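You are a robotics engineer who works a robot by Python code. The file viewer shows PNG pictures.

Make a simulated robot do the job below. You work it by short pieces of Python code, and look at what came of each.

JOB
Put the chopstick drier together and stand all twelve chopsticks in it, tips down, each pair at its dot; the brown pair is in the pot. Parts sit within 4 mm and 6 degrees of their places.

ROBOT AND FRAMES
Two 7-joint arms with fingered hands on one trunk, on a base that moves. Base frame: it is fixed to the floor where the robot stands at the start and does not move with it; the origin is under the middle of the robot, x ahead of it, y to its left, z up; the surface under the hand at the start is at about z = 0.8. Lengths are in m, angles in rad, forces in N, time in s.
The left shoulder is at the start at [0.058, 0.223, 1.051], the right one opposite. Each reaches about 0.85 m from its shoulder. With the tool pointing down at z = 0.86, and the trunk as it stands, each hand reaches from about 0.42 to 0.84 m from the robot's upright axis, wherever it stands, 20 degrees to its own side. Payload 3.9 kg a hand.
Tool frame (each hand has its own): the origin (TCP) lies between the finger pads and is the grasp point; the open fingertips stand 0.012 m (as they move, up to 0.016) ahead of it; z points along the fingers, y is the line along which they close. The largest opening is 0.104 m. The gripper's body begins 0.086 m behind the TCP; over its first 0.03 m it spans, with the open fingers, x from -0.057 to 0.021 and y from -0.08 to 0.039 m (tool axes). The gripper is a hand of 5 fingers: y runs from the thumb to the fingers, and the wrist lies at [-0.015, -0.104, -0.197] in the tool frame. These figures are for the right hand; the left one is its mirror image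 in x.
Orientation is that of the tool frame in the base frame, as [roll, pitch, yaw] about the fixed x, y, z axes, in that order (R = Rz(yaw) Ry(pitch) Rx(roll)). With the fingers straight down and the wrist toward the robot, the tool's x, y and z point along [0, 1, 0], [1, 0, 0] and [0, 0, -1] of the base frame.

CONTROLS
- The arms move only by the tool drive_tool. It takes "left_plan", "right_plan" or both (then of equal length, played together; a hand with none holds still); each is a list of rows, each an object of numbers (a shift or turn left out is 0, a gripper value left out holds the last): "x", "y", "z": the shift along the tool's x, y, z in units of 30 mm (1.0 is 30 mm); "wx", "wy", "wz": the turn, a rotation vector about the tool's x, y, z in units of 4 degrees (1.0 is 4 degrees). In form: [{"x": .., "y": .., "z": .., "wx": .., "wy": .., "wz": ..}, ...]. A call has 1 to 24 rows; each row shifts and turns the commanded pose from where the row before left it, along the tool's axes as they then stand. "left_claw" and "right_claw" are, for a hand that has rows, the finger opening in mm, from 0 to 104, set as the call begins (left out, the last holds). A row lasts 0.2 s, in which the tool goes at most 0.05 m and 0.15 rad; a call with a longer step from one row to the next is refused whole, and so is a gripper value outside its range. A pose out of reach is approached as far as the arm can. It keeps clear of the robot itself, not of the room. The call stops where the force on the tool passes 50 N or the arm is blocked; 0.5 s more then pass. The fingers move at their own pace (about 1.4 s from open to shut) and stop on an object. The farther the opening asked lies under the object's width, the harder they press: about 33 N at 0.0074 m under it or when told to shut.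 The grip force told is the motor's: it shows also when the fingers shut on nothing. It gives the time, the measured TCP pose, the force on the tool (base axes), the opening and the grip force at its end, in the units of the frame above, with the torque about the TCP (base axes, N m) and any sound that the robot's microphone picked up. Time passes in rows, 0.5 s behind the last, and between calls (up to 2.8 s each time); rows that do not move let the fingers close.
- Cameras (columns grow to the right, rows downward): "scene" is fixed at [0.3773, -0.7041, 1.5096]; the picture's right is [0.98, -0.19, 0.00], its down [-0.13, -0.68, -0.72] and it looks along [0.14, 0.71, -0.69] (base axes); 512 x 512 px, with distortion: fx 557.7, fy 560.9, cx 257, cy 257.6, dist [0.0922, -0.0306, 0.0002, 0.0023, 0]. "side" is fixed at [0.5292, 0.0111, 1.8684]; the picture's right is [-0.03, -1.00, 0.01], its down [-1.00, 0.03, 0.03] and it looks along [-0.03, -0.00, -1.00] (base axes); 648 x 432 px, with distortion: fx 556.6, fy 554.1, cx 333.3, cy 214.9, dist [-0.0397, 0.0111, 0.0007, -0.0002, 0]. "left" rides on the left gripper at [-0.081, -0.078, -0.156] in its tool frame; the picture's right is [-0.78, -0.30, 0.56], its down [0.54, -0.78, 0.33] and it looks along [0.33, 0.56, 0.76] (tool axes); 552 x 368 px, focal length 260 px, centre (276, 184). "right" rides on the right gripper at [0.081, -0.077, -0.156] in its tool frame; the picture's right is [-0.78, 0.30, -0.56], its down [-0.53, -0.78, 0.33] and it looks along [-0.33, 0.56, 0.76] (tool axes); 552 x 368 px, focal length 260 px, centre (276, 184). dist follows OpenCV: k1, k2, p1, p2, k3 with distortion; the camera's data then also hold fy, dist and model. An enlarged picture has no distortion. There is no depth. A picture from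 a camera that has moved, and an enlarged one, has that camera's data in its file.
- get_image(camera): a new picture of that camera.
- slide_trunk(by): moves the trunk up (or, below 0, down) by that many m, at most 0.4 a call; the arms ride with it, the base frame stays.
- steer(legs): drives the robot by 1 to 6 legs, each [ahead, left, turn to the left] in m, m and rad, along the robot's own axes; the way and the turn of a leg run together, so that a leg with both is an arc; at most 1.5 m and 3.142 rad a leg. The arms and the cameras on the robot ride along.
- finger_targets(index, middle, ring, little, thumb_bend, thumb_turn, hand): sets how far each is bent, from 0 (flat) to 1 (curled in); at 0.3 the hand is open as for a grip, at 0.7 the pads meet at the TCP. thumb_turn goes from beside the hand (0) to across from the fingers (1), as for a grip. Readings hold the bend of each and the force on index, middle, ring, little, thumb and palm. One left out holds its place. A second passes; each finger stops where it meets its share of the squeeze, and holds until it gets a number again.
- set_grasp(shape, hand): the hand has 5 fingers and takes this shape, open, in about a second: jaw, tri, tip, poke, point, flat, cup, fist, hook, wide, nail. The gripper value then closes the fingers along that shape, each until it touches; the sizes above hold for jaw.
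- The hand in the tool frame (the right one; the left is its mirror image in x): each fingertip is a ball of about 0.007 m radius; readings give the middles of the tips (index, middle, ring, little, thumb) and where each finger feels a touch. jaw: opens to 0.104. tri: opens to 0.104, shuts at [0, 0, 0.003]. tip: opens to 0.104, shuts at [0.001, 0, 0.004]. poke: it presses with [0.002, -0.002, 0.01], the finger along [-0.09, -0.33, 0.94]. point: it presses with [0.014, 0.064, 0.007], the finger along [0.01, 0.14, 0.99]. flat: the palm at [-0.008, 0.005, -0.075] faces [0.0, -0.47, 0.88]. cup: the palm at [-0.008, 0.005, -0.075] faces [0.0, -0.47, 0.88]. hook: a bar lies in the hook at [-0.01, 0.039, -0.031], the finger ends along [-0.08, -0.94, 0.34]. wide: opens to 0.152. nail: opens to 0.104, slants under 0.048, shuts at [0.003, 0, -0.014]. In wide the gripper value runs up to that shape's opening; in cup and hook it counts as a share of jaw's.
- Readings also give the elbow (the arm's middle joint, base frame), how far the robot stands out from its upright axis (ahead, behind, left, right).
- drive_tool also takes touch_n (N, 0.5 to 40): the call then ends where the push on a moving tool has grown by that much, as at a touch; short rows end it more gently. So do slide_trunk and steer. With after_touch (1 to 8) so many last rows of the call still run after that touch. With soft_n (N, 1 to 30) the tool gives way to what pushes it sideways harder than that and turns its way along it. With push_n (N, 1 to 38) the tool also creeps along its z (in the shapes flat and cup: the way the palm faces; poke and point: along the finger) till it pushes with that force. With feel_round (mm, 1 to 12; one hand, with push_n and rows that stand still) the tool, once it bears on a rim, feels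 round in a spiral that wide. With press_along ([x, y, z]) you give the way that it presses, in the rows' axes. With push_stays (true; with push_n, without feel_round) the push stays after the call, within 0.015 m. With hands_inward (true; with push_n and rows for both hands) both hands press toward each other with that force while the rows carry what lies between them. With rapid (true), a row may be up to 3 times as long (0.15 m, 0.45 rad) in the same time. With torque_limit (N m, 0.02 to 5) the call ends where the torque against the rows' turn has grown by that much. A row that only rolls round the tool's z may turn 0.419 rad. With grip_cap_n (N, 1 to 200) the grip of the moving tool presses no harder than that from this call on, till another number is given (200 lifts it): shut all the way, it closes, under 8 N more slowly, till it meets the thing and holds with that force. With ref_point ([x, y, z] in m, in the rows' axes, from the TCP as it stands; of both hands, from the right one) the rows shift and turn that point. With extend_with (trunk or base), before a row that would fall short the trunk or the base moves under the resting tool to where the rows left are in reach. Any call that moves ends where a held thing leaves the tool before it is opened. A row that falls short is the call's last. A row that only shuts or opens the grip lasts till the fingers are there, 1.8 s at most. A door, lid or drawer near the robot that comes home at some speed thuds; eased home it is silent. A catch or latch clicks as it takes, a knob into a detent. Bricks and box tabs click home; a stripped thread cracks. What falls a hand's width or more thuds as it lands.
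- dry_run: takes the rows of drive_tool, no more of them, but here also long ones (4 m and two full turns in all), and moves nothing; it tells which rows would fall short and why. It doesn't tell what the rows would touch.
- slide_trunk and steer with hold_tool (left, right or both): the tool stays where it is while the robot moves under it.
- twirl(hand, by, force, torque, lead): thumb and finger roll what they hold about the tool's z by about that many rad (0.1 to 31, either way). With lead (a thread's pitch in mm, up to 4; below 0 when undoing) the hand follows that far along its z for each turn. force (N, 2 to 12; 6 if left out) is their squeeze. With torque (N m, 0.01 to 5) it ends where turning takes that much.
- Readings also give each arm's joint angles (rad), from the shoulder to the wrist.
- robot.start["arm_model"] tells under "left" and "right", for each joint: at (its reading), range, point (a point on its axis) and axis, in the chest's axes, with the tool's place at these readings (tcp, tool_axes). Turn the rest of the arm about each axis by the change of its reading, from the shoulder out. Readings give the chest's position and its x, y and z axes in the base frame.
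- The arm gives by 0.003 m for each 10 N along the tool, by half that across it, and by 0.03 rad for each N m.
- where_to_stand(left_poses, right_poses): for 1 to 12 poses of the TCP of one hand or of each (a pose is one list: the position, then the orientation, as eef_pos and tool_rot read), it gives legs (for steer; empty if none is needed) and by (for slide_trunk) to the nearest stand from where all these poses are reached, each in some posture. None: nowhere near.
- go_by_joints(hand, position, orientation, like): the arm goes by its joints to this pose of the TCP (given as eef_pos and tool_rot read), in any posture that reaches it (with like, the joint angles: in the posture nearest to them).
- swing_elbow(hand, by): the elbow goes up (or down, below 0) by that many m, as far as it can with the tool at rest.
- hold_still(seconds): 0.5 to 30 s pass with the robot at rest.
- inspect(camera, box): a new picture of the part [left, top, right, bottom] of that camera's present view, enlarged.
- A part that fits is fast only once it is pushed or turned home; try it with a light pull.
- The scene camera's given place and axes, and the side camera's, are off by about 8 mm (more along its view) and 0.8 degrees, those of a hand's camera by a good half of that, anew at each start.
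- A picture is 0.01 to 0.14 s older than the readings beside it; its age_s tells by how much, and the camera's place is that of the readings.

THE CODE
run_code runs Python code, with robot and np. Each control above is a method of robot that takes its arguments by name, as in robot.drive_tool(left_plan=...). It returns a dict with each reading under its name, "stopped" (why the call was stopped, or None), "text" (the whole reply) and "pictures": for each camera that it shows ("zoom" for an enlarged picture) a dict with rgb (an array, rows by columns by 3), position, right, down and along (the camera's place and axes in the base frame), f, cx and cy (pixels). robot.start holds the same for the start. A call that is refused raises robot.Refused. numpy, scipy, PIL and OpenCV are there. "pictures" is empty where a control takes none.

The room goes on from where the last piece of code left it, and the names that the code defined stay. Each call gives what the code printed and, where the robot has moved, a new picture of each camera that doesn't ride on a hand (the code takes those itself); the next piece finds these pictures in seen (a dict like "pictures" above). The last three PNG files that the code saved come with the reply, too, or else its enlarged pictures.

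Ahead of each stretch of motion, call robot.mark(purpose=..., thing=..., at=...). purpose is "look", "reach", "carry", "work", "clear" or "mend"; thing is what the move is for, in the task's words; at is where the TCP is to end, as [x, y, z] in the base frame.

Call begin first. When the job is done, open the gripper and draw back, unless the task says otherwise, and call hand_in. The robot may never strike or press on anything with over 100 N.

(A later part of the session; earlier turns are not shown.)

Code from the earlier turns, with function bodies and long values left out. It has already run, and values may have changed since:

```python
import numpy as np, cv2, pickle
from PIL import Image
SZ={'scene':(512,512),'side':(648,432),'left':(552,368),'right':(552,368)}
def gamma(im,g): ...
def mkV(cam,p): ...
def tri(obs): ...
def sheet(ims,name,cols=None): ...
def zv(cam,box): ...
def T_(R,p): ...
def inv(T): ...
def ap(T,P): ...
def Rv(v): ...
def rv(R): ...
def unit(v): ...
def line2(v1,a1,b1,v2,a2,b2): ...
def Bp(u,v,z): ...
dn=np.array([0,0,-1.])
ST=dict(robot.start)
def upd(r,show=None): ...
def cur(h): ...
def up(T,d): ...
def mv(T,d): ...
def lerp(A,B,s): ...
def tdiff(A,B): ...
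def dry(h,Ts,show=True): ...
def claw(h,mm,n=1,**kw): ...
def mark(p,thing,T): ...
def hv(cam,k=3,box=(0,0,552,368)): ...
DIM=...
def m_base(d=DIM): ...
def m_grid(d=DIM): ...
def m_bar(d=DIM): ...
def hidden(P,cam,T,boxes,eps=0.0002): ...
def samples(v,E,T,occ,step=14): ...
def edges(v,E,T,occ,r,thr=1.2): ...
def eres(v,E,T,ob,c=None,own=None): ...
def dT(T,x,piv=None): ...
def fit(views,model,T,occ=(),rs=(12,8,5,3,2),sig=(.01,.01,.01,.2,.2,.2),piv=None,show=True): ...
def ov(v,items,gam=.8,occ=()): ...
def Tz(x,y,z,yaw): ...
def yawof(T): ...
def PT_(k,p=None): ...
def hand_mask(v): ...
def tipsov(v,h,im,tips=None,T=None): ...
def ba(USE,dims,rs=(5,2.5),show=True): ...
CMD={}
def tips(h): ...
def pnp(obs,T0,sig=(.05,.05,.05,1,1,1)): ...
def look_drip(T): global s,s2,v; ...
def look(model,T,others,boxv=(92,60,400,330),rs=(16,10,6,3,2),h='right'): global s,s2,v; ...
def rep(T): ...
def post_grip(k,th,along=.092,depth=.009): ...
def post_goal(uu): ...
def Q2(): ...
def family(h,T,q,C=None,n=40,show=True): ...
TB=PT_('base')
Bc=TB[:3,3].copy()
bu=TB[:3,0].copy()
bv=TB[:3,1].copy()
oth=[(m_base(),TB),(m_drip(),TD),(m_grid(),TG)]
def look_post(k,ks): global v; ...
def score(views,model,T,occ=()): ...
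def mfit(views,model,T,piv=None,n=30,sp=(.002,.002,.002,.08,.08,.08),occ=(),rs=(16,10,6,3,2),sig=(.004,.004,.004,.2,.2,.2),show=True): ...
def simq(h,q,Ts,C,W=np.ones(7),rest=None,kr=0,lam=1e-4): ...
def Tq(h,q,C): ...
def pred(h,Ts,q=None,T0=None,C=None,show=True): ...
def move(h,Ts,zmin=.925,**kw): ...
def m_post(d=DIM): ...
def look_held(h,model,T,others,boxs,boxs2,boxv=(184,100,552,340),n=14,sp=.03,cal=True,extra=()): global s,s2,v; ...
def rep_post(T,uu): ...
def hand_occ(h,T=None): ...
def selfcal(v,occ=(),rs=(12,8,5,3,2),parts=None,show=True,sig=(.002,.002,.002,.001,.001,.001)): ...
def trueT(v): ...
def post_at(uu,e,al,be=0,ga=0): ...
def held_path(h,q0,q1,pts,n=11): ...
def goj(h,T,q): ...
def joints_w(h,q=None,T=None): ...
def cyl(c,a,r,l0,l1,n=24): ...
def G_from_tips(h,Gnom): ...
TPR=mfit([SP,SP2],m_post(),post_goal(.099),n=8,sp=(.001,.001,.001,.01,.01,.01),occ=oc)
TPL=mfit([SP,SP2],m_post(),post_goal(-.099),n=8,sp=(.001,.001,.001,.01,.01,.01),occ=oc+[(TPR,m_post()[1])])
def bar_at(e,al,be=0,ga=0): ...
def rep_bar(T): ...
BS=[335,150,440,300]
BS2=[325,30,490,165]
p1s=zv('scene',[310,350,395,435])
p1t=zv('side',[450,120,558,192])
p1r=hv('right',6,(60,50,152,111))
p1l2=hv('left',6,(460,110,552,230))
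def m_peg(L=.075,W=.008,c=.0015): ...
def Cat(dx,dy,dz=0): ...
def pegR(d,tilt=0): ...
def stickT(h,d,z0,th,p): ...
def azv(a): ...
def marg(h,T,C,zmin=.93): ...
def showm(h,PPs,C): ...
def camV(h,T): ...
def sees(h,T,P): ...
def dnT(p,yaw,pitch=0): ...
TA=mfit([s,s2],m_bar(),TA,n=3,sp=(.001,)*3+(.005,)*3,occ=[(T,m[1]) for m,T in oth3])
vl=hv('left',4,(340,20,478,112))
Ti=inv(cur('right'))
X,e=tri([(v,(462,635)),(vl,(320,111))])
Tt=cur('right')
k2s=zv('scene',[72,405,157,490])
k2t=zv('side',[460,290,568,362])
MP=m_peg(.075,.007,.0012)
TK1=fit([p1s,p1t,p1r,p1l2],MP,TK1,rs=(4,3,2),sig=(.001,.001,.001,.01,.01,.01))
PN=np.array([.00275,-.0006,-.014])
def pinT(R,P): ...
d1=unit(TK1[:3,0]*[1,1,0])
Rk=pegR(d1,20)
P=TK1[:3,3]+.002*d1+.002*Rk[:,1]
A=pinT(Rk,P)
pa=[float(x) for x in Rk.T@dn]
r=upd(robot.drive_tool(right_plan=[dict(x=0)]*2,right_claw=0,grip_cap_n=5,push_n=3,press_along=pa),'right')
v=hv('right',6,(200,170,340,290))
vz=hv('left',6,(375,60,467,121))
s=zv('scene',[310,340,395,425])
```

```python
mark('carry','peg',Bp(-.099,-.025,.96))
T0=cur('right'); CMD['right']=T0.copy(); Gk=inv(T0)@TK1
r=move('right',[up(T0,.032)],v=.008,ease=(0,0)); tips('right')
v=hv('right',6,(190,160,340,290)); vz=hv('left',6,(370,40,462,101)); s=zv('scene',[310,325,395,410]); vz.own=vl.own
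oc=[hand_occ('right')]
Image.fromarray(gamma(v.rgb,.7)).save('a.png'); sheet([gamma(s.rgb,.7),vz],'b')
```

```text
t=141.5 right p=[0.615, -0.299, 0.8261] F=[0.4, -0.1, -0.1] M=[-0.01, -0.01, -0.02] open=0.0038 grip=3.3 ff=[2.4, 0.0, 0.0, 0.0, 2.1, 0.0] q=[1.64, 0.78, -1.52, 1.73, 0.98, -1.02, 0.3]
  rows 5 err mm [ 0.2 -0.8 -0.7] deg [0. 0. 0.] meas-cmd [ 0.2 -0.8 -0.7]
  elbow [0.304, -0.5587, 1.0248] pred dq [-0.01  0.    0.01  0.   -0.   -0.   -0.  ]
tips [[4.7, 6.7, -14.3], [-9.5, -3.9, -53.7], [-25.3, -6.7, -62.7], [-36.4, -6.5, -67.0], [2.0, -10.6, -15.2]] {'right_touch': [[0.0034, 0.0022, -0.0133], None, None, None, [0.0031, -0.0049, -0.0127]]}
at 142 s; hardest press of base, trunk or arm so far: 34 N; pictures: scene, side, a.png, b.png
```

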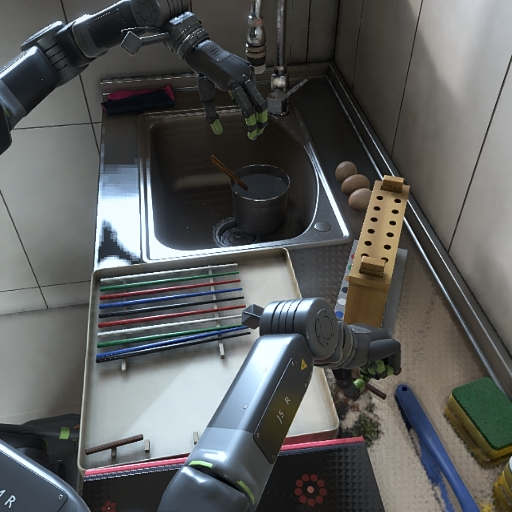

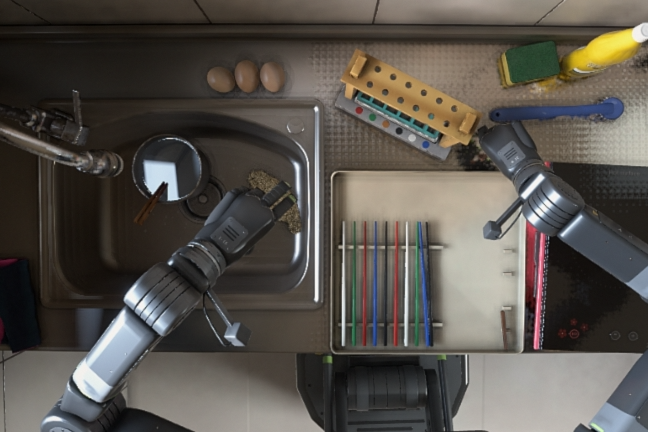

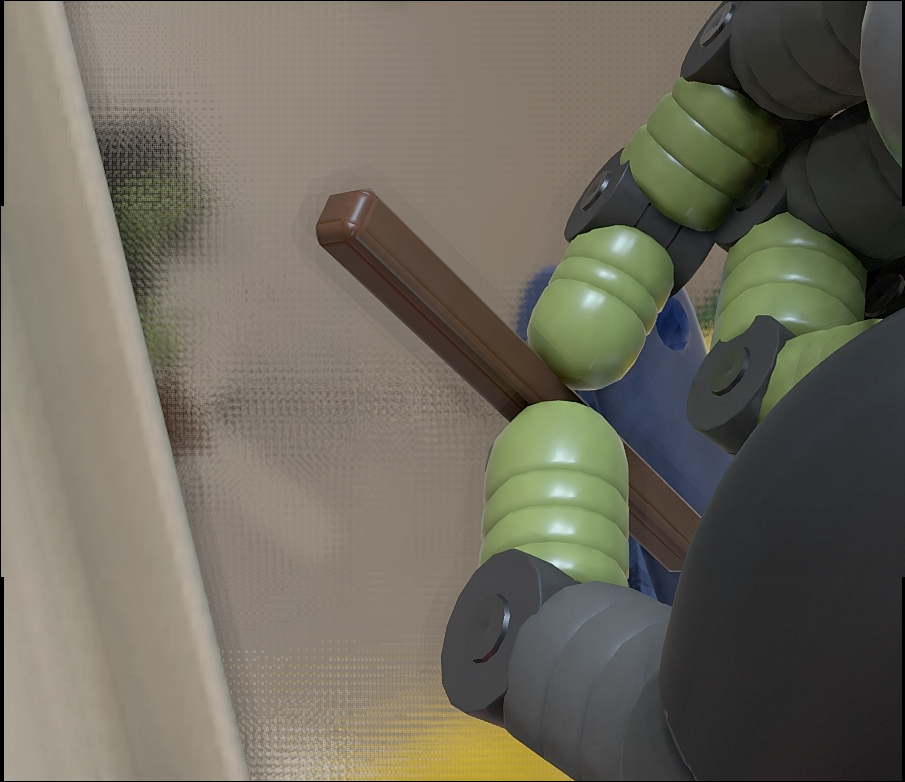

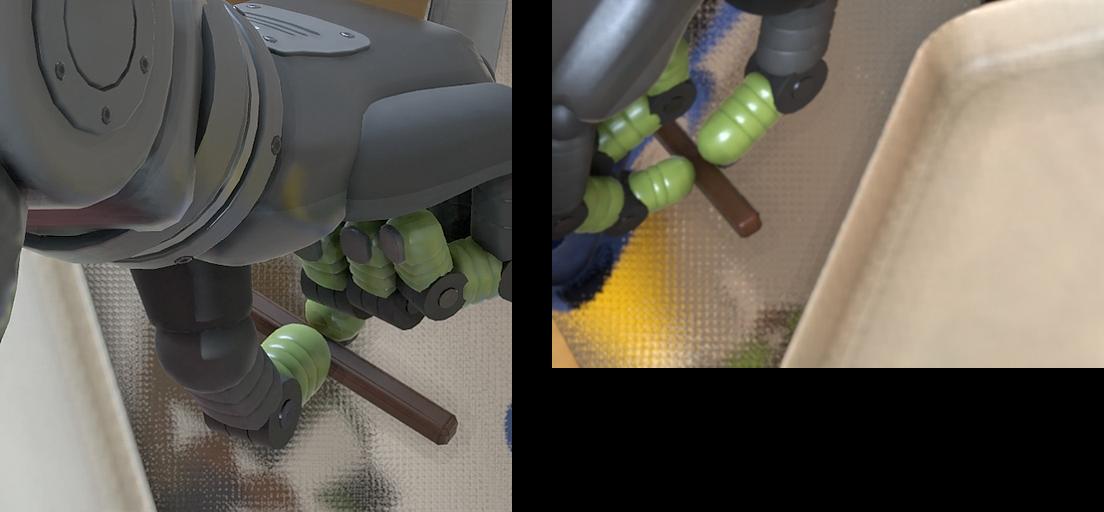

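```python
def nail_occ(h):
    tp=np.array(ST[h+'_fingertips']); a=np.array; i,t=tp[0],tp[4]
    B=[(i+a([-.007,-.006,-.008]),i+a([.008,.02,.007])),(t+a([-.008,-.03,-.009]),t+a([.008,.007,.007])),(a([-.009,-.048,-.09]),a([.011,-.022,-.012])),(a([-.008,.015,-.09]),a([.018,.045,-.016])),(a([-.05,-.01,-.09]),a([-.002,.04,-.025])),
       (a([-.055,-.04,-.13]),a([.02,.04,-.062])),(a([-.05,-.14,-.25]),a([.02,-.02,-.13]))]
    if h=='left': B=B[:2]+[(a([-hi[0],lo[1],lo[2]]),a([-lo[0],hi[1],hi[2]])) for lo,hi in B[2:]]
    return (cur(h),B)
def rep_in(h,T):
    G=inv(cur(h))@T; print('in hand: centre',(G[:3,3]*1000).round(1),'axis',G[:3,0].round(3),'up',G[:3,2].round(3)); return G
oc=[nail_occ('right')]
Tk=mfit([v,s,vz],MP,cur('right')@Gk,n=14,sp=(.001,.001,.001,.1,.1,.05),occ=oc,rs=(10,6,3,2))
rep_in('right',cur('right')@Gk); G1=rep_in('right',Tk); print(Tk.round(3))
sheet([ov(x.around(Tk[:3,3],.085,660,600),[(MP,Tk)],occ=oc,gam=.65) for x in (v,s,vz)],'a')
```

```text
mfit [91, 91, 91, 90, 90, 90] of 169 shift at pivot [ 3.2  0.3 -1.8] deg [-5.2  4.9 -1.4]
in hand: centre [  5.8  -3.2 -10.8] axis [-0.94  -0.001  0.34 ] up [-0.34  -0.001 -0.94 ]
in hand: centre [ 4.6 -0.5 -8.5] axis [-0.946 -0.024  0.323] up [-0.324  0.122 -0.938]
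[[ 0.615  0.784  0.083  0.61 ]
 [-0.788  0.609  0.087 -0.294]
 [ 0.017 -0.119  0.993  0.832]
 [ 0.     0.     0.     1.   ]]
at 142 s; hardest press of base, trunk or arm so far: 34 N; pictures: a.png
```

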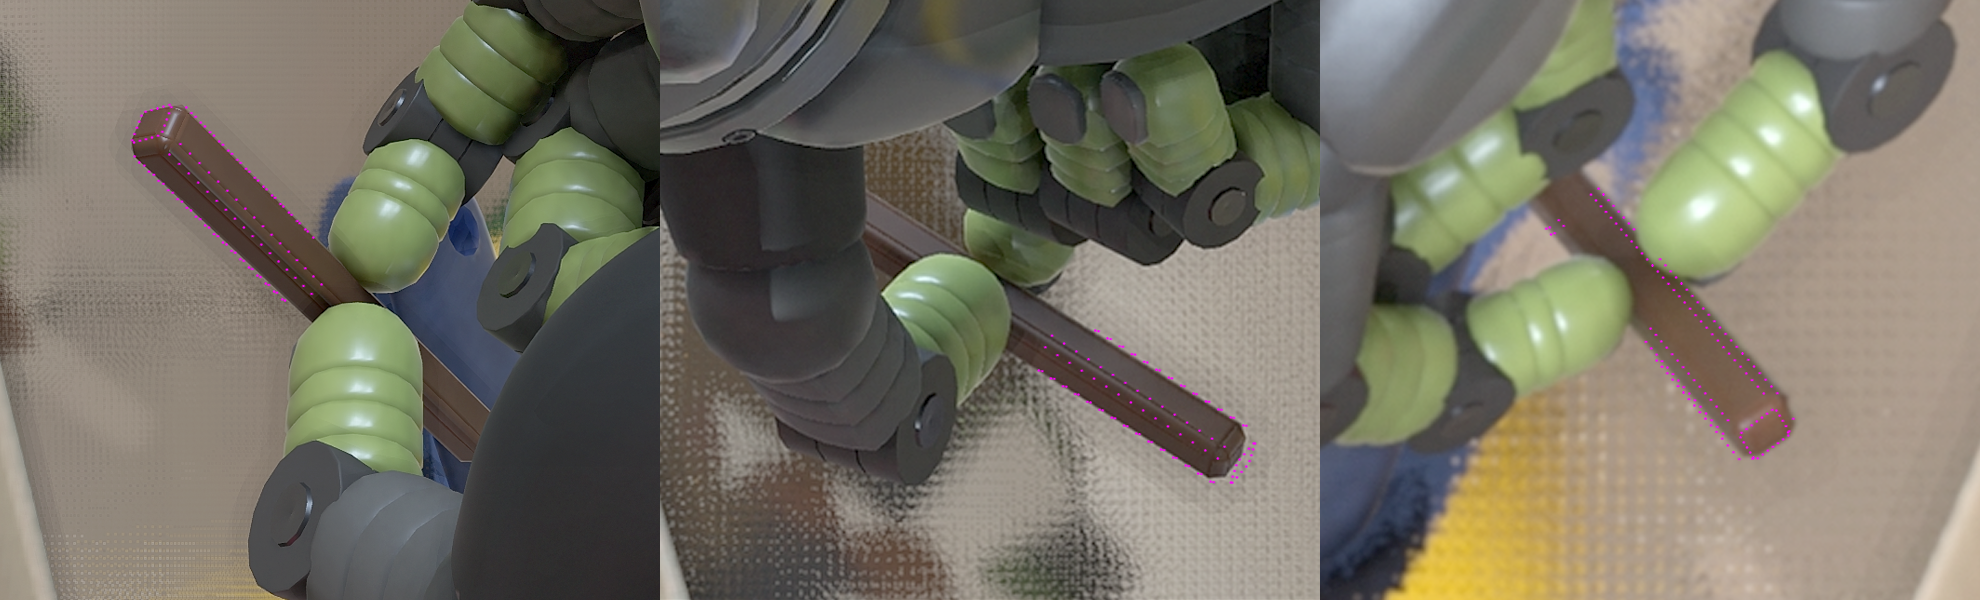

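```python
def hole_frame(TP):
    c=ap(TP,[0,0,DIM['pL']+DIM['phZ']+DIM['ph']/2]); a=TP[:3,1]*np.sign(TP[:3,1]@bv); return T_(np.array([a,np.cross(-dn,a),-dn]).T,c)
print(TPL.round(4),TPR.round(4))
s=zv('scene',BS); s2=zv('side',BS2)
HLT=hole_frame(TPL); HRT=hole_frame(TPR); print(HLT.round(4),HRT.round(4),Bp(-.099,0,.9695),Bp(.099,0,.9695))
def Gnoroll(G):
    x=G[:3,0]; y=np.array([0,1.,0])*np.sign(G[1,1]); y=unit(y-x*(x@y)); return T_(np.array([x,y,np.cross(x,y)]).T,G[:3,3])
G1n=Gnoroll(G1)
def peg_at(HT,e,pitch=0,yaw=0): return HT@T_(Rv(np.radians([0,pitch,yaw])),np.array(e)/1000)
Te=peg_at(HLT,(-62,0,3))@inv(G1n)
R0=cur('right')[:3,:3]; Rl=lambda k: lerp(cur('right'),Te,k)[:3,:3]
Ts=[pinT(Rl(.1),Bp(.19,-.07,.90)),pinT(Rl(.5),Bp(.08,-.125,.965)),pinT(Rl(1),Bp(-.09,-.10,.982)),Te]
pred('right',Ts); dry('right',Ts+[mv(Te,.04*bv)])
```

```text
[[-0.4747  0.8801  0.0031  0.7307]
 [-0.8801 -0.4747  0.0036 -0.0326]
 [ 0.0046 -0.0011  1.      0.8279]
 [ 0.      0.      0.      1.    ]] [[-0.4811  0.8767 -0.0036  0.6365]
 [-0.8767 -0.481   0.0034 -0.205 ]
 [ 0.0012  0.0048  1.      0.8279]
 [ 0.      0.      0.      1.    ]]
[[ 0.8801  0.4747 -0.      0.7311]
 [-0.4747  0.8801 -0.     -0.032 ]
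 [-0.0011  0.      1.      0.9697]
 [ 0.      0.      0.      1.    ]] [[ 0.8767  0.481  -0.      0.636 ]
 [-0.481   0.8767 -0.     -0.2045]
 [ 0.0048  0.      1.      0.9696]
 [ 0.      0.      0.      1.    ]] [ 0.731  -0.0315  0.9695] [ 0.6362 -0.2054  0.9695]
    [ 0.537 -0.257  0.888] q [ 1.75  0.8  -1.47  2.03  1.03 -1.24  0.46] elbow [ 0.301 -0.564  1.052] min z 1.024 margin 0.48 err 0.0
    [ 0.542 -0.133  0.953] q [ 1.87  0.46 -1.41  1.82  1.17 -1.3   0.4 ] elbow [ 0.358 -0.471  1.09 ] min z 1.052 margin 0.48 err 0.0
    [0.645 0.006 0.97 ] q [ 1.87 -0.05 -1.37  0.97  1.33 -1.13 -0.16] elbow [ 0.382 -0.308  1.094] min z 1.09 margin 0.35 err 0.0
    [ 0.683 -0.005  0.966] q [ 1.87 -0.12 -1.34  0.72  1.38 -1.1  -0.35] elbow [ 0.379 -0.285  1.092] min z 1.092 margin 0.28 err 0.0
dry: every row is in reach
at 142 s; hardest press of base, trunk or arm so far: 34 N; pictures: scene, side, 1118_zoom.png, 1119_zoom.png
```

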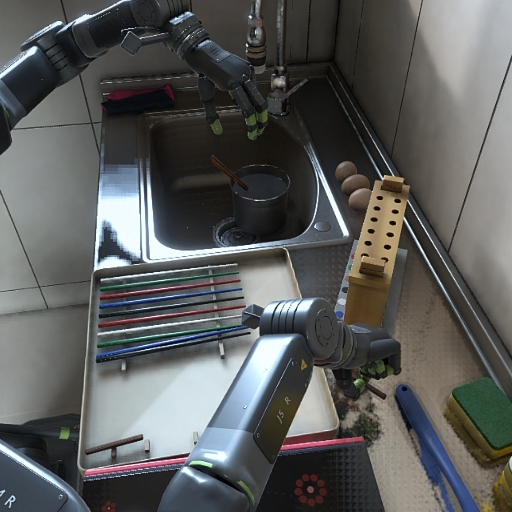

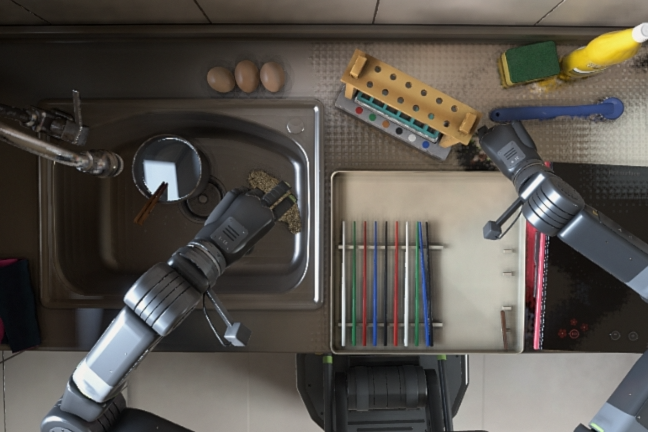

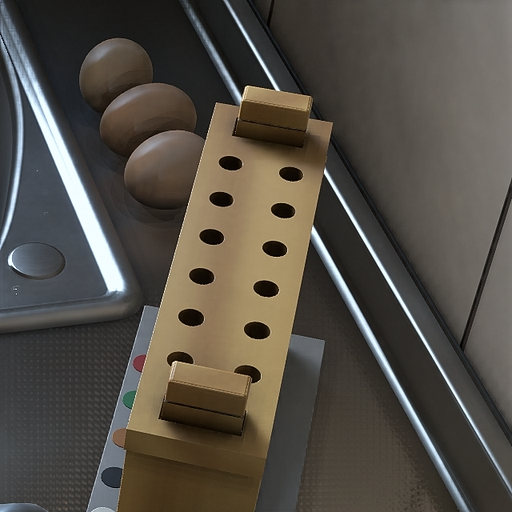

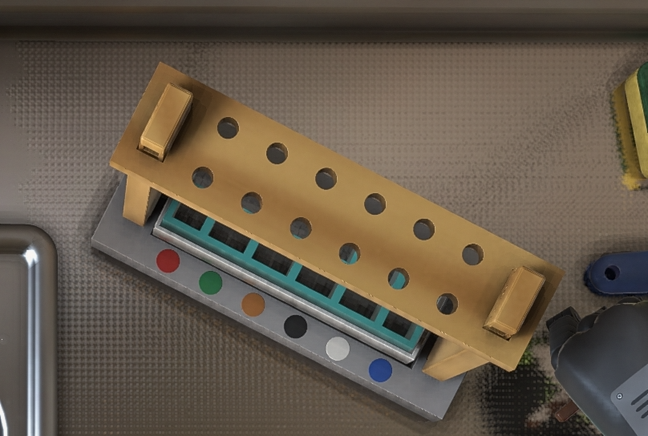

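```python
ocb=[(TA,m_bar()[1]),(TB,m_base()[1])]
vL=hv('left',4,(200,20,420,200)); vL.own=vl.own
TPL=fit([s,s2,vL],m_post(),TPL,occ=ocb,rs=(4,3,2),sig=(.0007,.0007,.0003,.01,.01,.01)); TPR=fit([s,s2,vL],m_post(),TPR,occ=ocb+[hand_occ('right')],rs=(4,3,2),sig=(.0007,.0007,.0003,.01,.01,.01))
HLT=hole_frame(TPL); HRT=hole_frame(TPR); print(HLT[:3,3],HRT[:3,3])
oth4=oth+[(m_post(),TPL),(m_post(),TPR),(m_bar(),TA)]
Te=peg_at(HLT,(-62,0,3))@inv(G1n); Ts[-1]=Te
r=move('right',Ts,v=.036,blend=.05,ref='cmd'); tips('right')
def near(cam,P,k=6):
    if cam in('left','right'): c=camV(cam,cur(cam)).proj(P)
    else: c=FIX[cam].proj(P)
    W,H=SZ[cam]; x0=np.clip(c[0]-W/k/2,0,W-W/k); y0=np.clip(c[1]-H/k/2,0,H-H/k); o=zv(cam,[x0,y0,x0+W/k,y0+H/k])
    if cam in('left','right'): o.T=cur(cam).copy()
    return o
FIX={c:mkV(c,robot.start['pictures'][c]) for c in('scene','side')}
Pc=peg_at(HLT,(-45,0,0))[:3,3]
v=hv('right',6,(190,160,340,290)); vz=near('left',Pc); s=near('scene',Pc); s2=near('side',Pc)
Image.fromarray(gamma(v.rgb,.7)).save('a.png'); sheet([gamma(s.rgb,.7),vz,s2],'b')
```

```text
fit: shift mm [-0.03  0.23 -0.02] deg [-0.13 -0.15 -0.4 ] sd [0.51 0.34 0.24 0.17 0.23 0.31] [(34, 0.54), (26, 0.65), (66, 0.55)]
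fit: shift mm [ 0.44  0.57 -0.01] deg [-0.15 -0.09  0.13] sd [0.35 0.41 0.23 0.2  0.17 0.29] [(40, 0.47), (24, 0.74), (78, 0.49)]
[ 0.7307 -0.0315  0.9696] [ 0.6362 -0.2036  0.9696]
t=145.1 right p=[0.6838, -0.0036, 0.9645] F=[-0.1, -0.1, -0.3] M=[0.02, -0.01, 0.02] open=0.0011 grip=3.4 ff=[2.9, 0.0, 0.0, 0.0, 3.1, 0.1] q=[1.87, -0.12, -1.38, 0.73, 1.39, -1.08, -0.33]
  rows 15 err mm [ 0.8  0.9 -1.5] deg [-0.09  0.02 -0.21] meas-cmd [ 0.8  0.9 -1.5]
  elbow [0.3786, -0.2861, 1.0916] pred dq [ 0.    0.   -0.03  0.    0.02  0.01  0.01]
tips [[3.5, 6.2, -14.5], [-8.1, -3.0, -54.9], [-25.3, -6.7, -62.7], [-35.8, -6.1, -66.3], [1.9, -10.9, -14.3]] {'right_touch': [[0.001, 0.0011, -0.0087], None, None, None, [0.0009, -0.0056, -0.0071]]}
at 145 s; hardest press of base, trunk or arm so far: 34 N; pictures: scene, side, a.png, b.png
```

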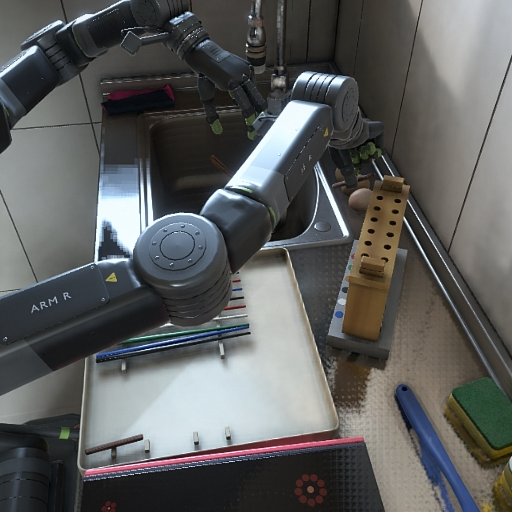

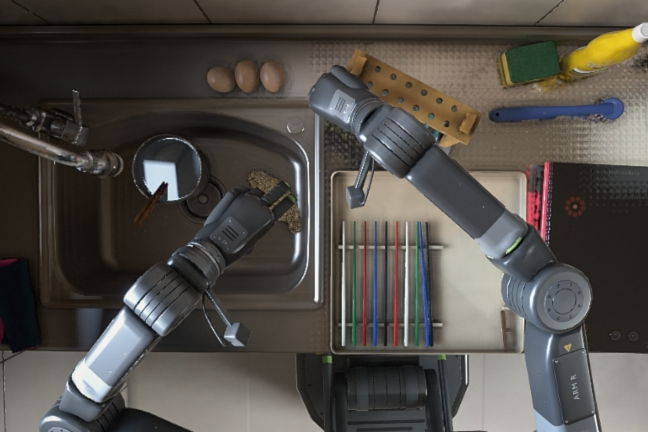

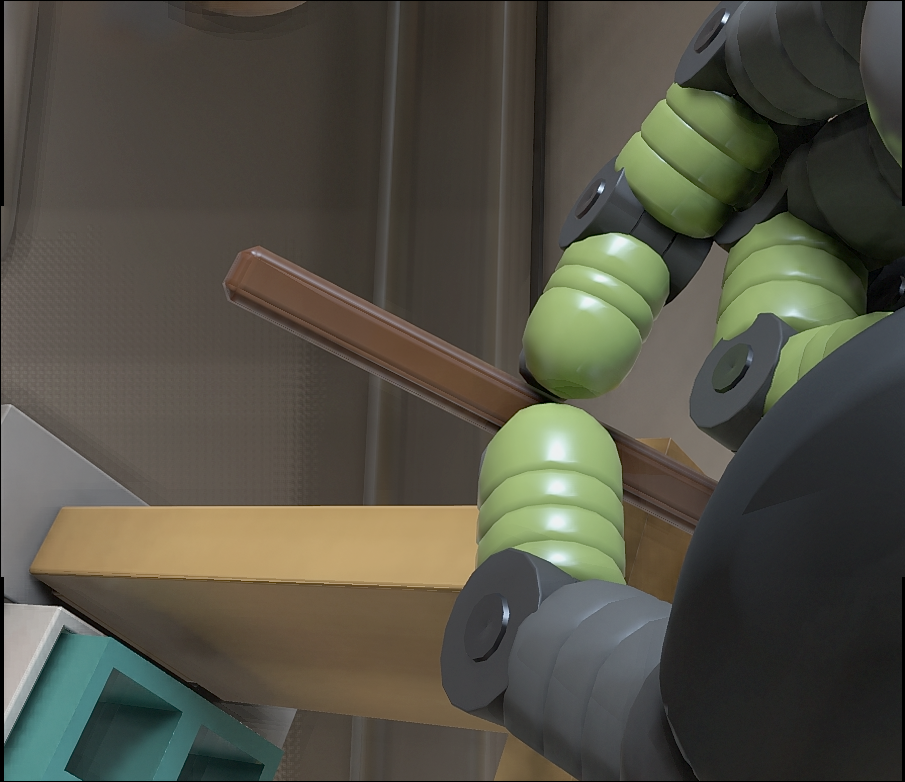

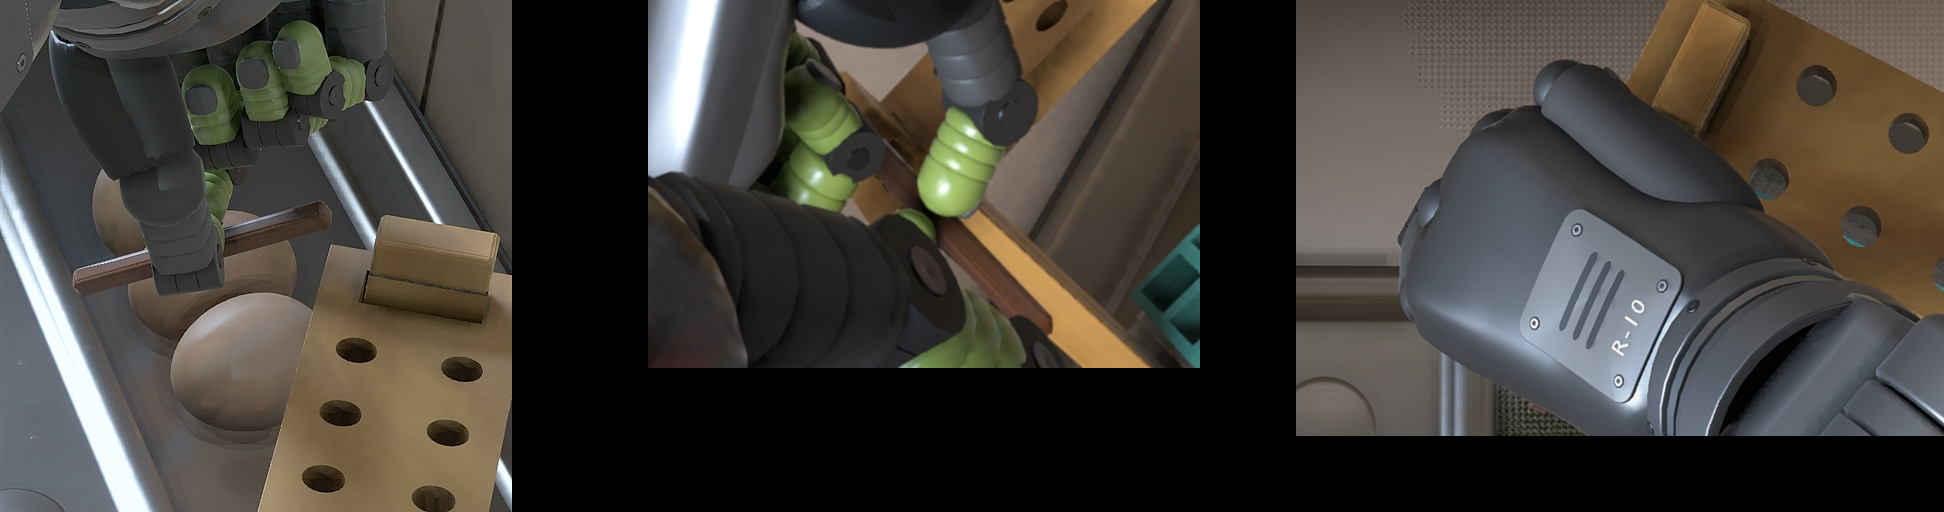

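```python
vz.own=vl.own; oc=[nail_occ('right')]; oco=[(T,m[1]) for m,T in oth4]
vw=hv('right',3,(100,100,400,368)); selfcal(vw,oc+[hand_occ('right')],parts=oth4); v.own=vw.own
Ea,e=tri([(s,(76,281)),(v,(236,275)),(vz,(1043-648,322))]); print(Ea,e)
Eb=line2(s,(76,281),(328,213),v,(236,275),(700,500))[1]; print(Eb,np.linalg.norm(Eb-Ea))
d=unit(Eb-Ea); y=unit(np.cross(-dn,d)); Tk=T_(np.array([d,y,np.cross(d,y)]).T,(Ea+Eb)/2)
vz.mask=None
Tk=mfit([v,s],MP,Tk,n=14,sp=(.0005,.0005,.0005,.2,.1,.03),occ=oc+oco,rs=(8,5,3,2))
G2=inv(trueT(vw))@Tk; print((G2[:3,3]*1000).round(1),G2[:3,:3].T.round(3)); D=inv(HLT)@Tk; print('in hole frame',(D[:3,3]*1000).round(1),np.degrees(rv(D[:3,:3])).round(1),'tip',ap(D,[.0375,0,0])*1000)
sheet([ov(x.around(Tk[:3,3],.1,660,600),[(MP,Tk)]+oth4,occ=oc,gam=.65) for x in (v,s,vz)],'a')
sheet([gamma(x.around(ap(cur('right'),[0,0,-.008]),.035,660,600).rgb,.6) for x in (v,s,vz)],'b')
```

```text
selfcal right [ 0.46 -1.81  0.45 -0.07 -0.13 -0.18] [307, 307, 307, 307, 307]
[0.6462 0.0127 0.9507] [0.073  0.1566 0.1594]
[ 0.7053 -0.0162  0.9855] 0.07445456025296252
mfit [104, 104, 104, 104, 100, 95] of 167 shift at pivot [ 0.1  0.6 -0.9] deg [ 5.7 -4.8  1.6]
[ 6.4 -1.4 -5.2] [[-0.982 -0.014 -0.187]
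 [ 0.013  0.99  -0.139]
 [ 0.187 -0.139 -0.973]]
in hole frame [-62.7   0.2  -2.5] [  8.2 -29.5   2.5] tip [-30.0995   0.4597  16.0496]
at 145 s; hardest press of base, trunk or arm so far: 34 N; pictures: a.png, b.png
```

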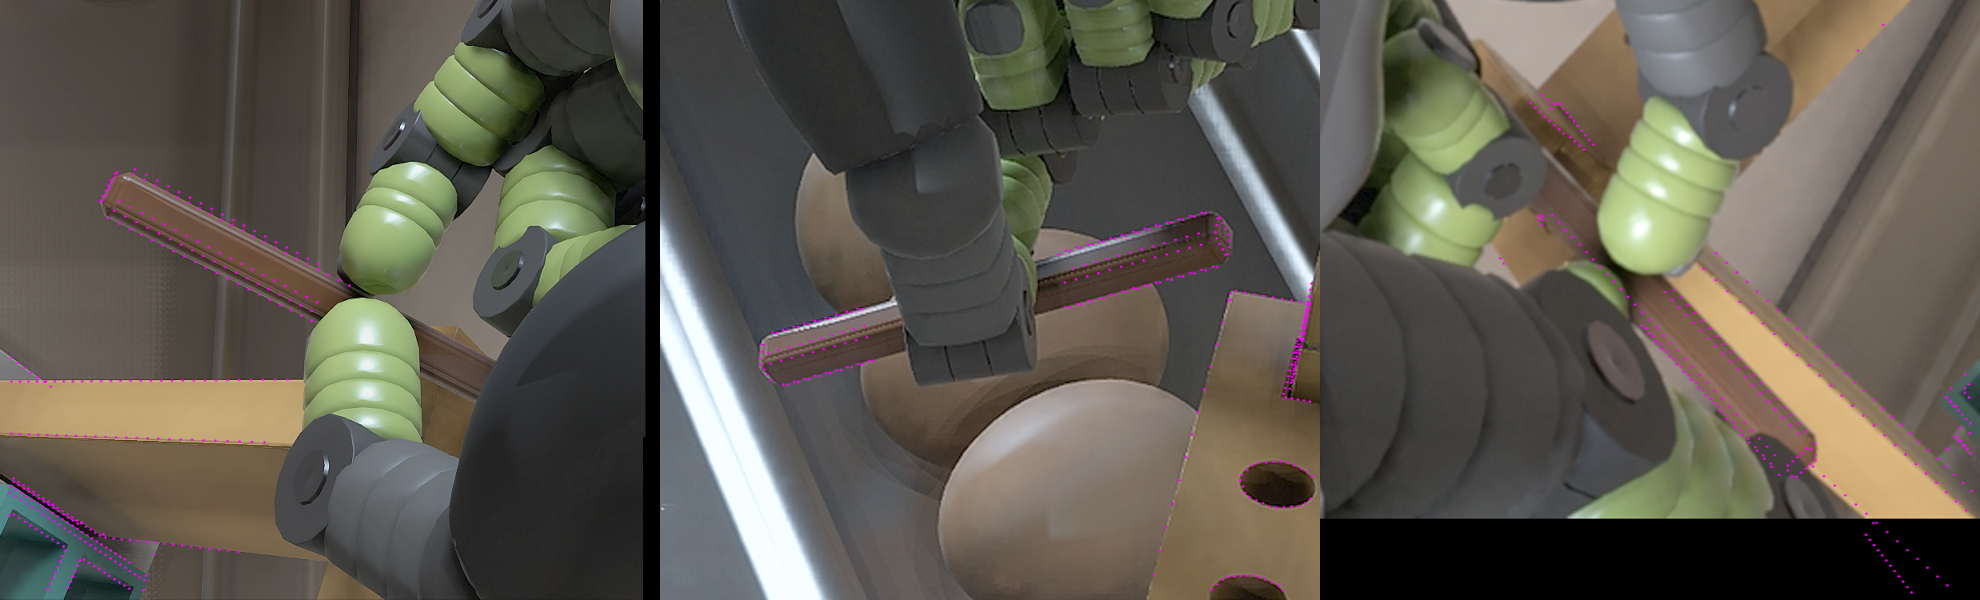

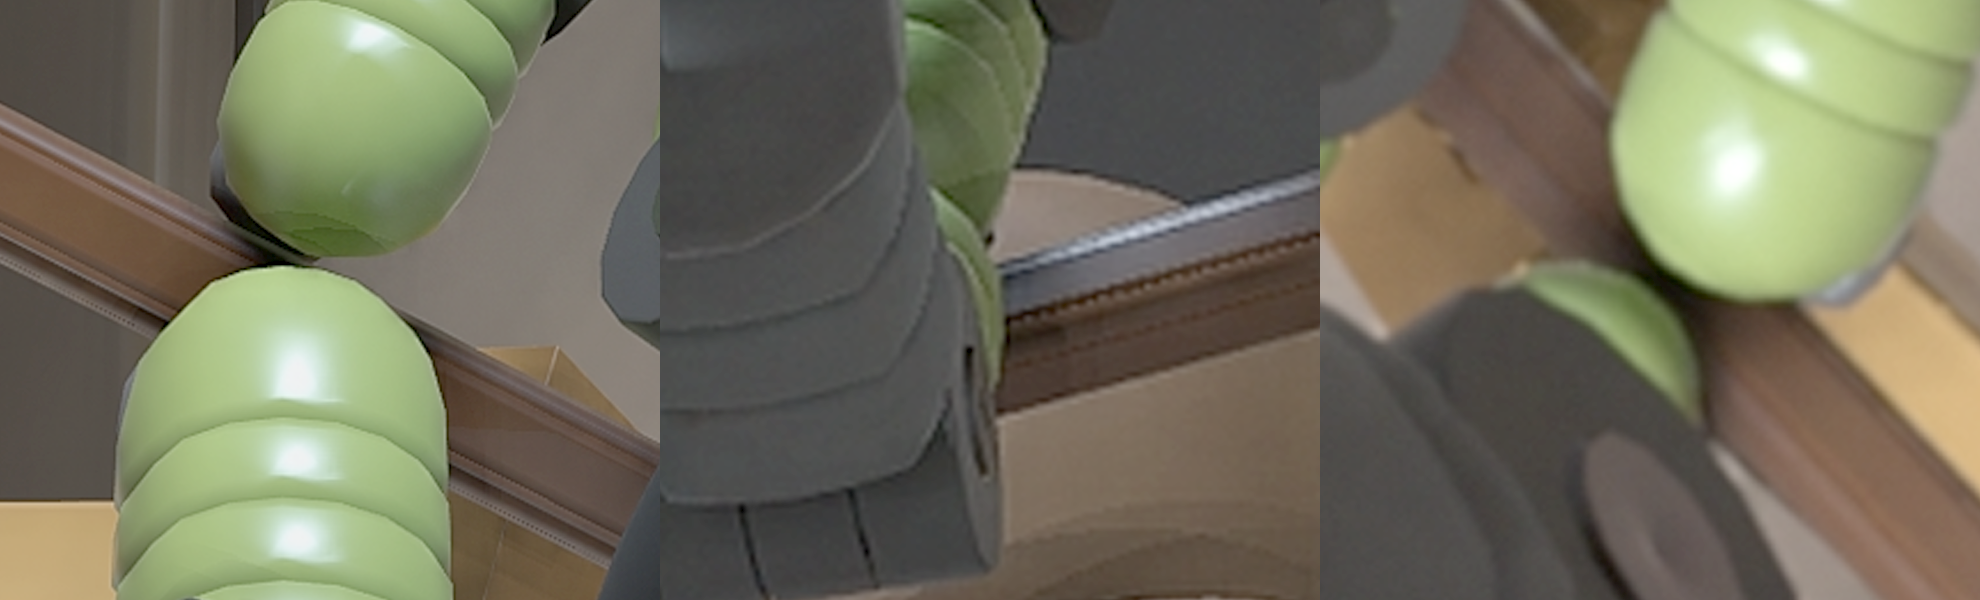

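```python
zb=TA[2,3] if False else ap(TA,[0,0,0])[2]; print('bar frame z',zb, 'hole axis',HLT[2,3])
ZB=.9650
Cp=np.array([.001,-.0022,-.008]); Rn=cur('right')[:3,:3]
def cpT(u,v_,z): return T_(Rn,Bp(u,v_,z)-Rn@Cp)
print('now',np.round([(ap(cur('right'),Cp)-Bc)@bu,(ap(cur('right'),Cp)-Bc)@bv,ap(cur('right'),Cp)[2]],4))
Ts=[cpT(-.04,-.055,.982),cpT(-.028,-.011,.9865),cpT(-.028,-.011,ZB+.0062)]
mark('mend','peg',Ts[-1])
r=move('right',Ts,v=.016,blend=[.02,.003],ref='meas'); tips('right')
Pc=Bp(-.028,-.02,.97)
v=hv('right',6,(190,160,340,290)); vz=near('left',Pc); s=near('scene',Pc); vz.own=vl.own
Image.fromarray(gamma(v.rgb,.7)).save('a.png'); sheet([gamma(s.rgb,.7),vz],'b')
```

```text
bar frame z 0.95895909498212 hole axis 0.9696394893761356
now [-0.0987 -0.0583  0.9717]
t=147.4 right p=[0.6915, -0.0895, 0.9642] F=[0.1, 0.7, 0.9] M=[0.0, 0.01, 0.01] open=0.0012 grip=3.1 ff=[2.9, 0.0, 0.1, 0.0, 2.9, 0.0] q=[1.87, 0.13, -1.41, 0.95, 1.46, -1.08, -0.35]
  rows 10 err mm [ 0.  -1.2  0.2] deg [-0.06  0.23  0.06] meas-cmd [ 0.5 -0.3 -1.1]
  elbow [0.3818, -0.3662, 1.095] pred dq [ 0.03  0.   -0.05 -0.01  0.05  0.02 -0.  ]
tips [[4.5, 7.4, -12.6], [-7.7, -3.6, -54.7], [-24.1, -5.5, -61.7], [-36.4, -7.1, -65.3], [2.1, -10.3, -14.8]] {'right_touch': [[0.0012, 0.0028, -0.008], None, None, None, [0.0002, -0.0054, -0.008]]}
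at 147 s; hardest press of base, trunk or arm so far: 34 N; pictures: scene, side, a.png, b.png
```

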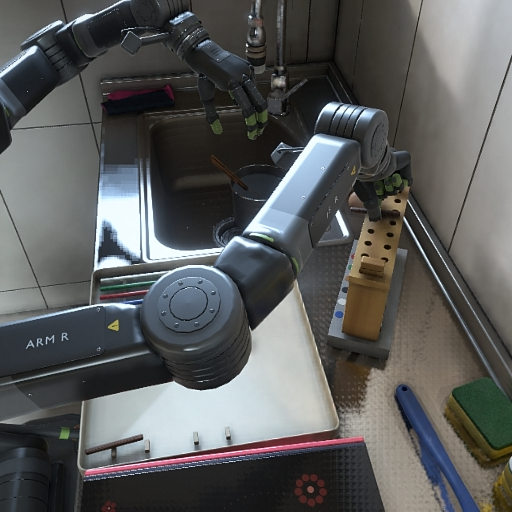

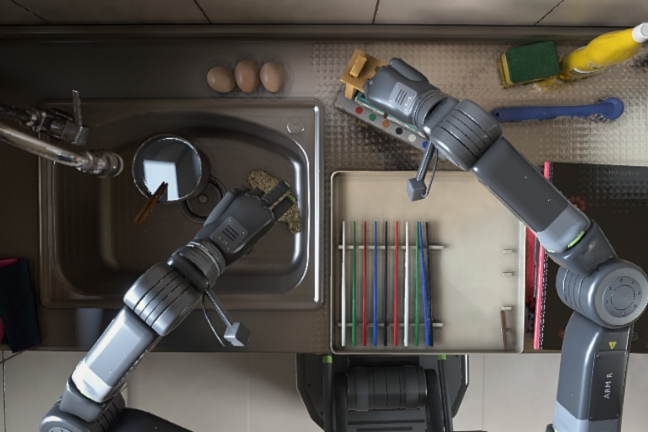

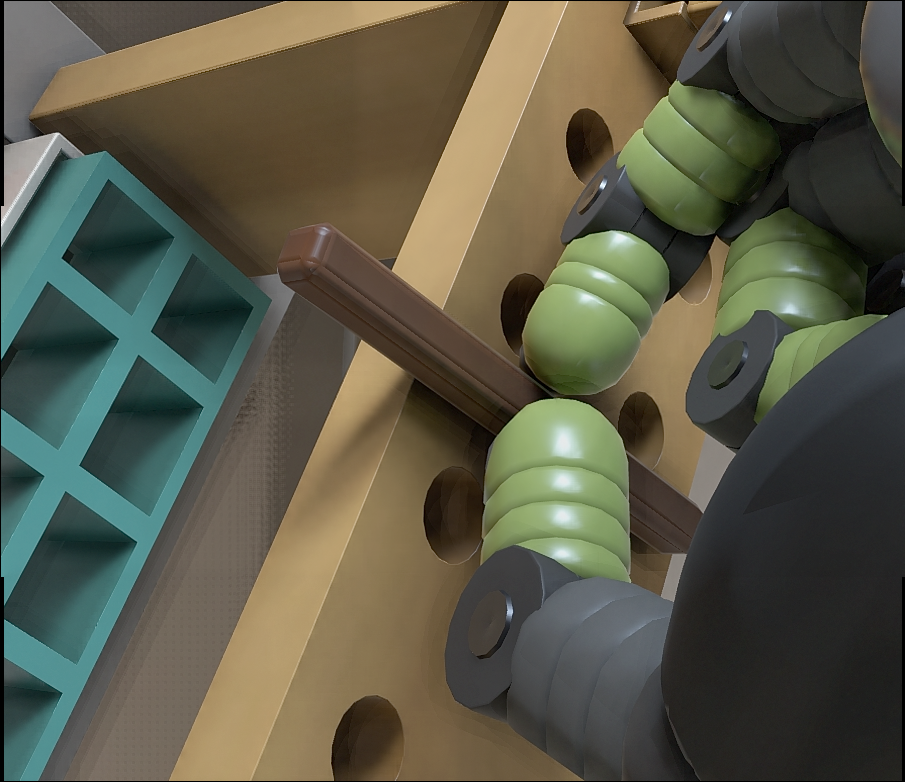

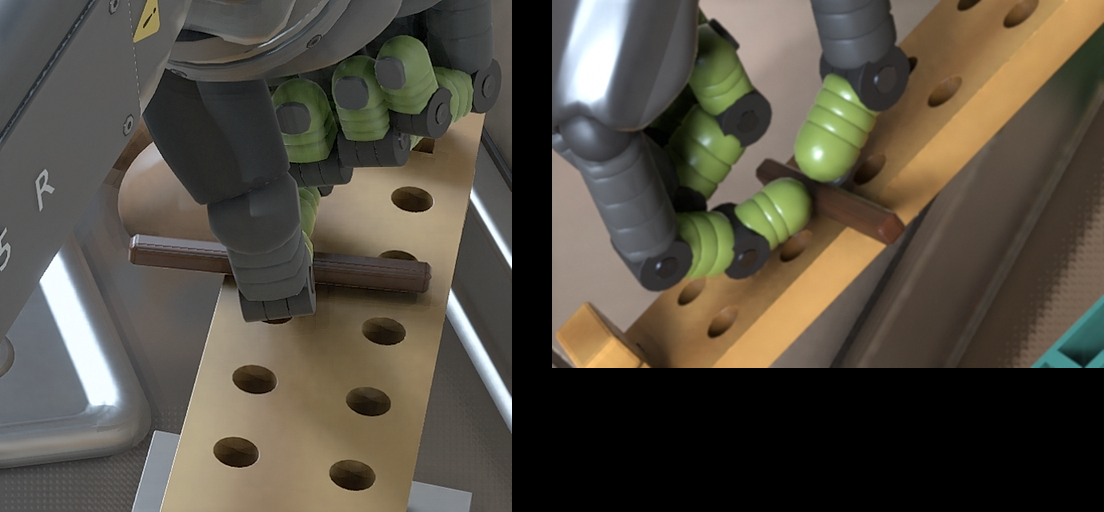

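```python
claw('right',17); tips('right')
def look_peg(Tk,cams=('left','scene'),n=8,sp=(.1,.06,.05),show=True,h='right',occf=None):
    global v,vw,views
    oc=[(occf or nail_occ)(h)]; oco=[(T,m[1]) for m,T in oth4]
    vw=hv(h,3,(100,60,400,368)); selfcal(vw,oc+[hand_occ(h),(Tk,MP[1])],parts=oth4); v=hv(h,6,(190,160,340,290)); v.own=vw.own
    views=[v]+[near(c,Tk[:3,3]) for c in cams]
    for x in views:
        if x.cam=='left': x.own=vl.own
    Tk=mfit(views,MP,Tk,n=n,sp=(.001,)*3+tuple(sp),occ=oc+oco,rs=(12,8,5,3,2))
    G=inv(trueT(vw))@Tk; print('in hand',(G[:3,3]*1000).round(1),G[:3,0].round(3),G[:3,2].round(3),'true-read',((trueT(vw)-cur(h))[:3,3]*1000).round(1))
    sheet([ov(x.around(Tk[:3,3],.1,660,600),[(MP,Tk)]+oth4,occ=oc,gam=.65) for x in views],'a'); return Tk,G
def rep_peg(Tk,HT):
    D=inv(HT)@Tk; print('in hole frame',(D[:3,3]*1000).round(1),'deg',np.degrees(rv(D[:3,:3])).round(1),'nose',(ap(D,[.0375,0,0])*1000).round(1))
Tk,Gx=look_peg(T_(HLT[:3,:3],Bp(-.028,-.016,.9685))); rep_peg(Tk,HLT)
```

```text
t=149.0 right p=[0.6913, -0.089, 0.9638] F=[-0.2, -0.3, 0.2] M=[0.02, 0.04, -0.01] open=0.017 grip=0.0 ff=[0.1, 0.0, 0.0, 0.0, 0.1, 0.0] q=[1.87, 0.13, -1.41, 0.95, 1.46, -1.08, -0.35]
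tips [[3.4, 16.1, -14.2], [-7.9, -4.6, -47.9], [-24.4, -6.8, -55.6], [-37.1, -8.0, -61.6], [2.0, -16.1, -15.2]] {'right_touch': [[0.0012, 0.0028, -0.008], None, None, None, [0.0002, -0.0054, -0.008]]}
selfcal right [ 0.14 -0.76 -0.5  -0.35 -0.28 -0.46] [554, 554, 554, 554, 554]
mfit [149, 149, 148, 147, 134, 131] of 227 shift at pivot [-0.  -0.8  0.2] deg [-4.4  2.3  5.2]
in hand [ 5.7 -2.  -7.1] [-0.945  0.071  0.318] [-0.315  0.082 -0.946] true-read [-0.7  0.2 -0.1]
in hole frame [-15.2 -71.7  -1. ] deg [-5.  -0.1  5.2] nose [ 22.1 -68.3  -1. ]
at 149 s; hardest press of base, trunk or arm so far: 34 N; pictures: scene, side, a.png
```

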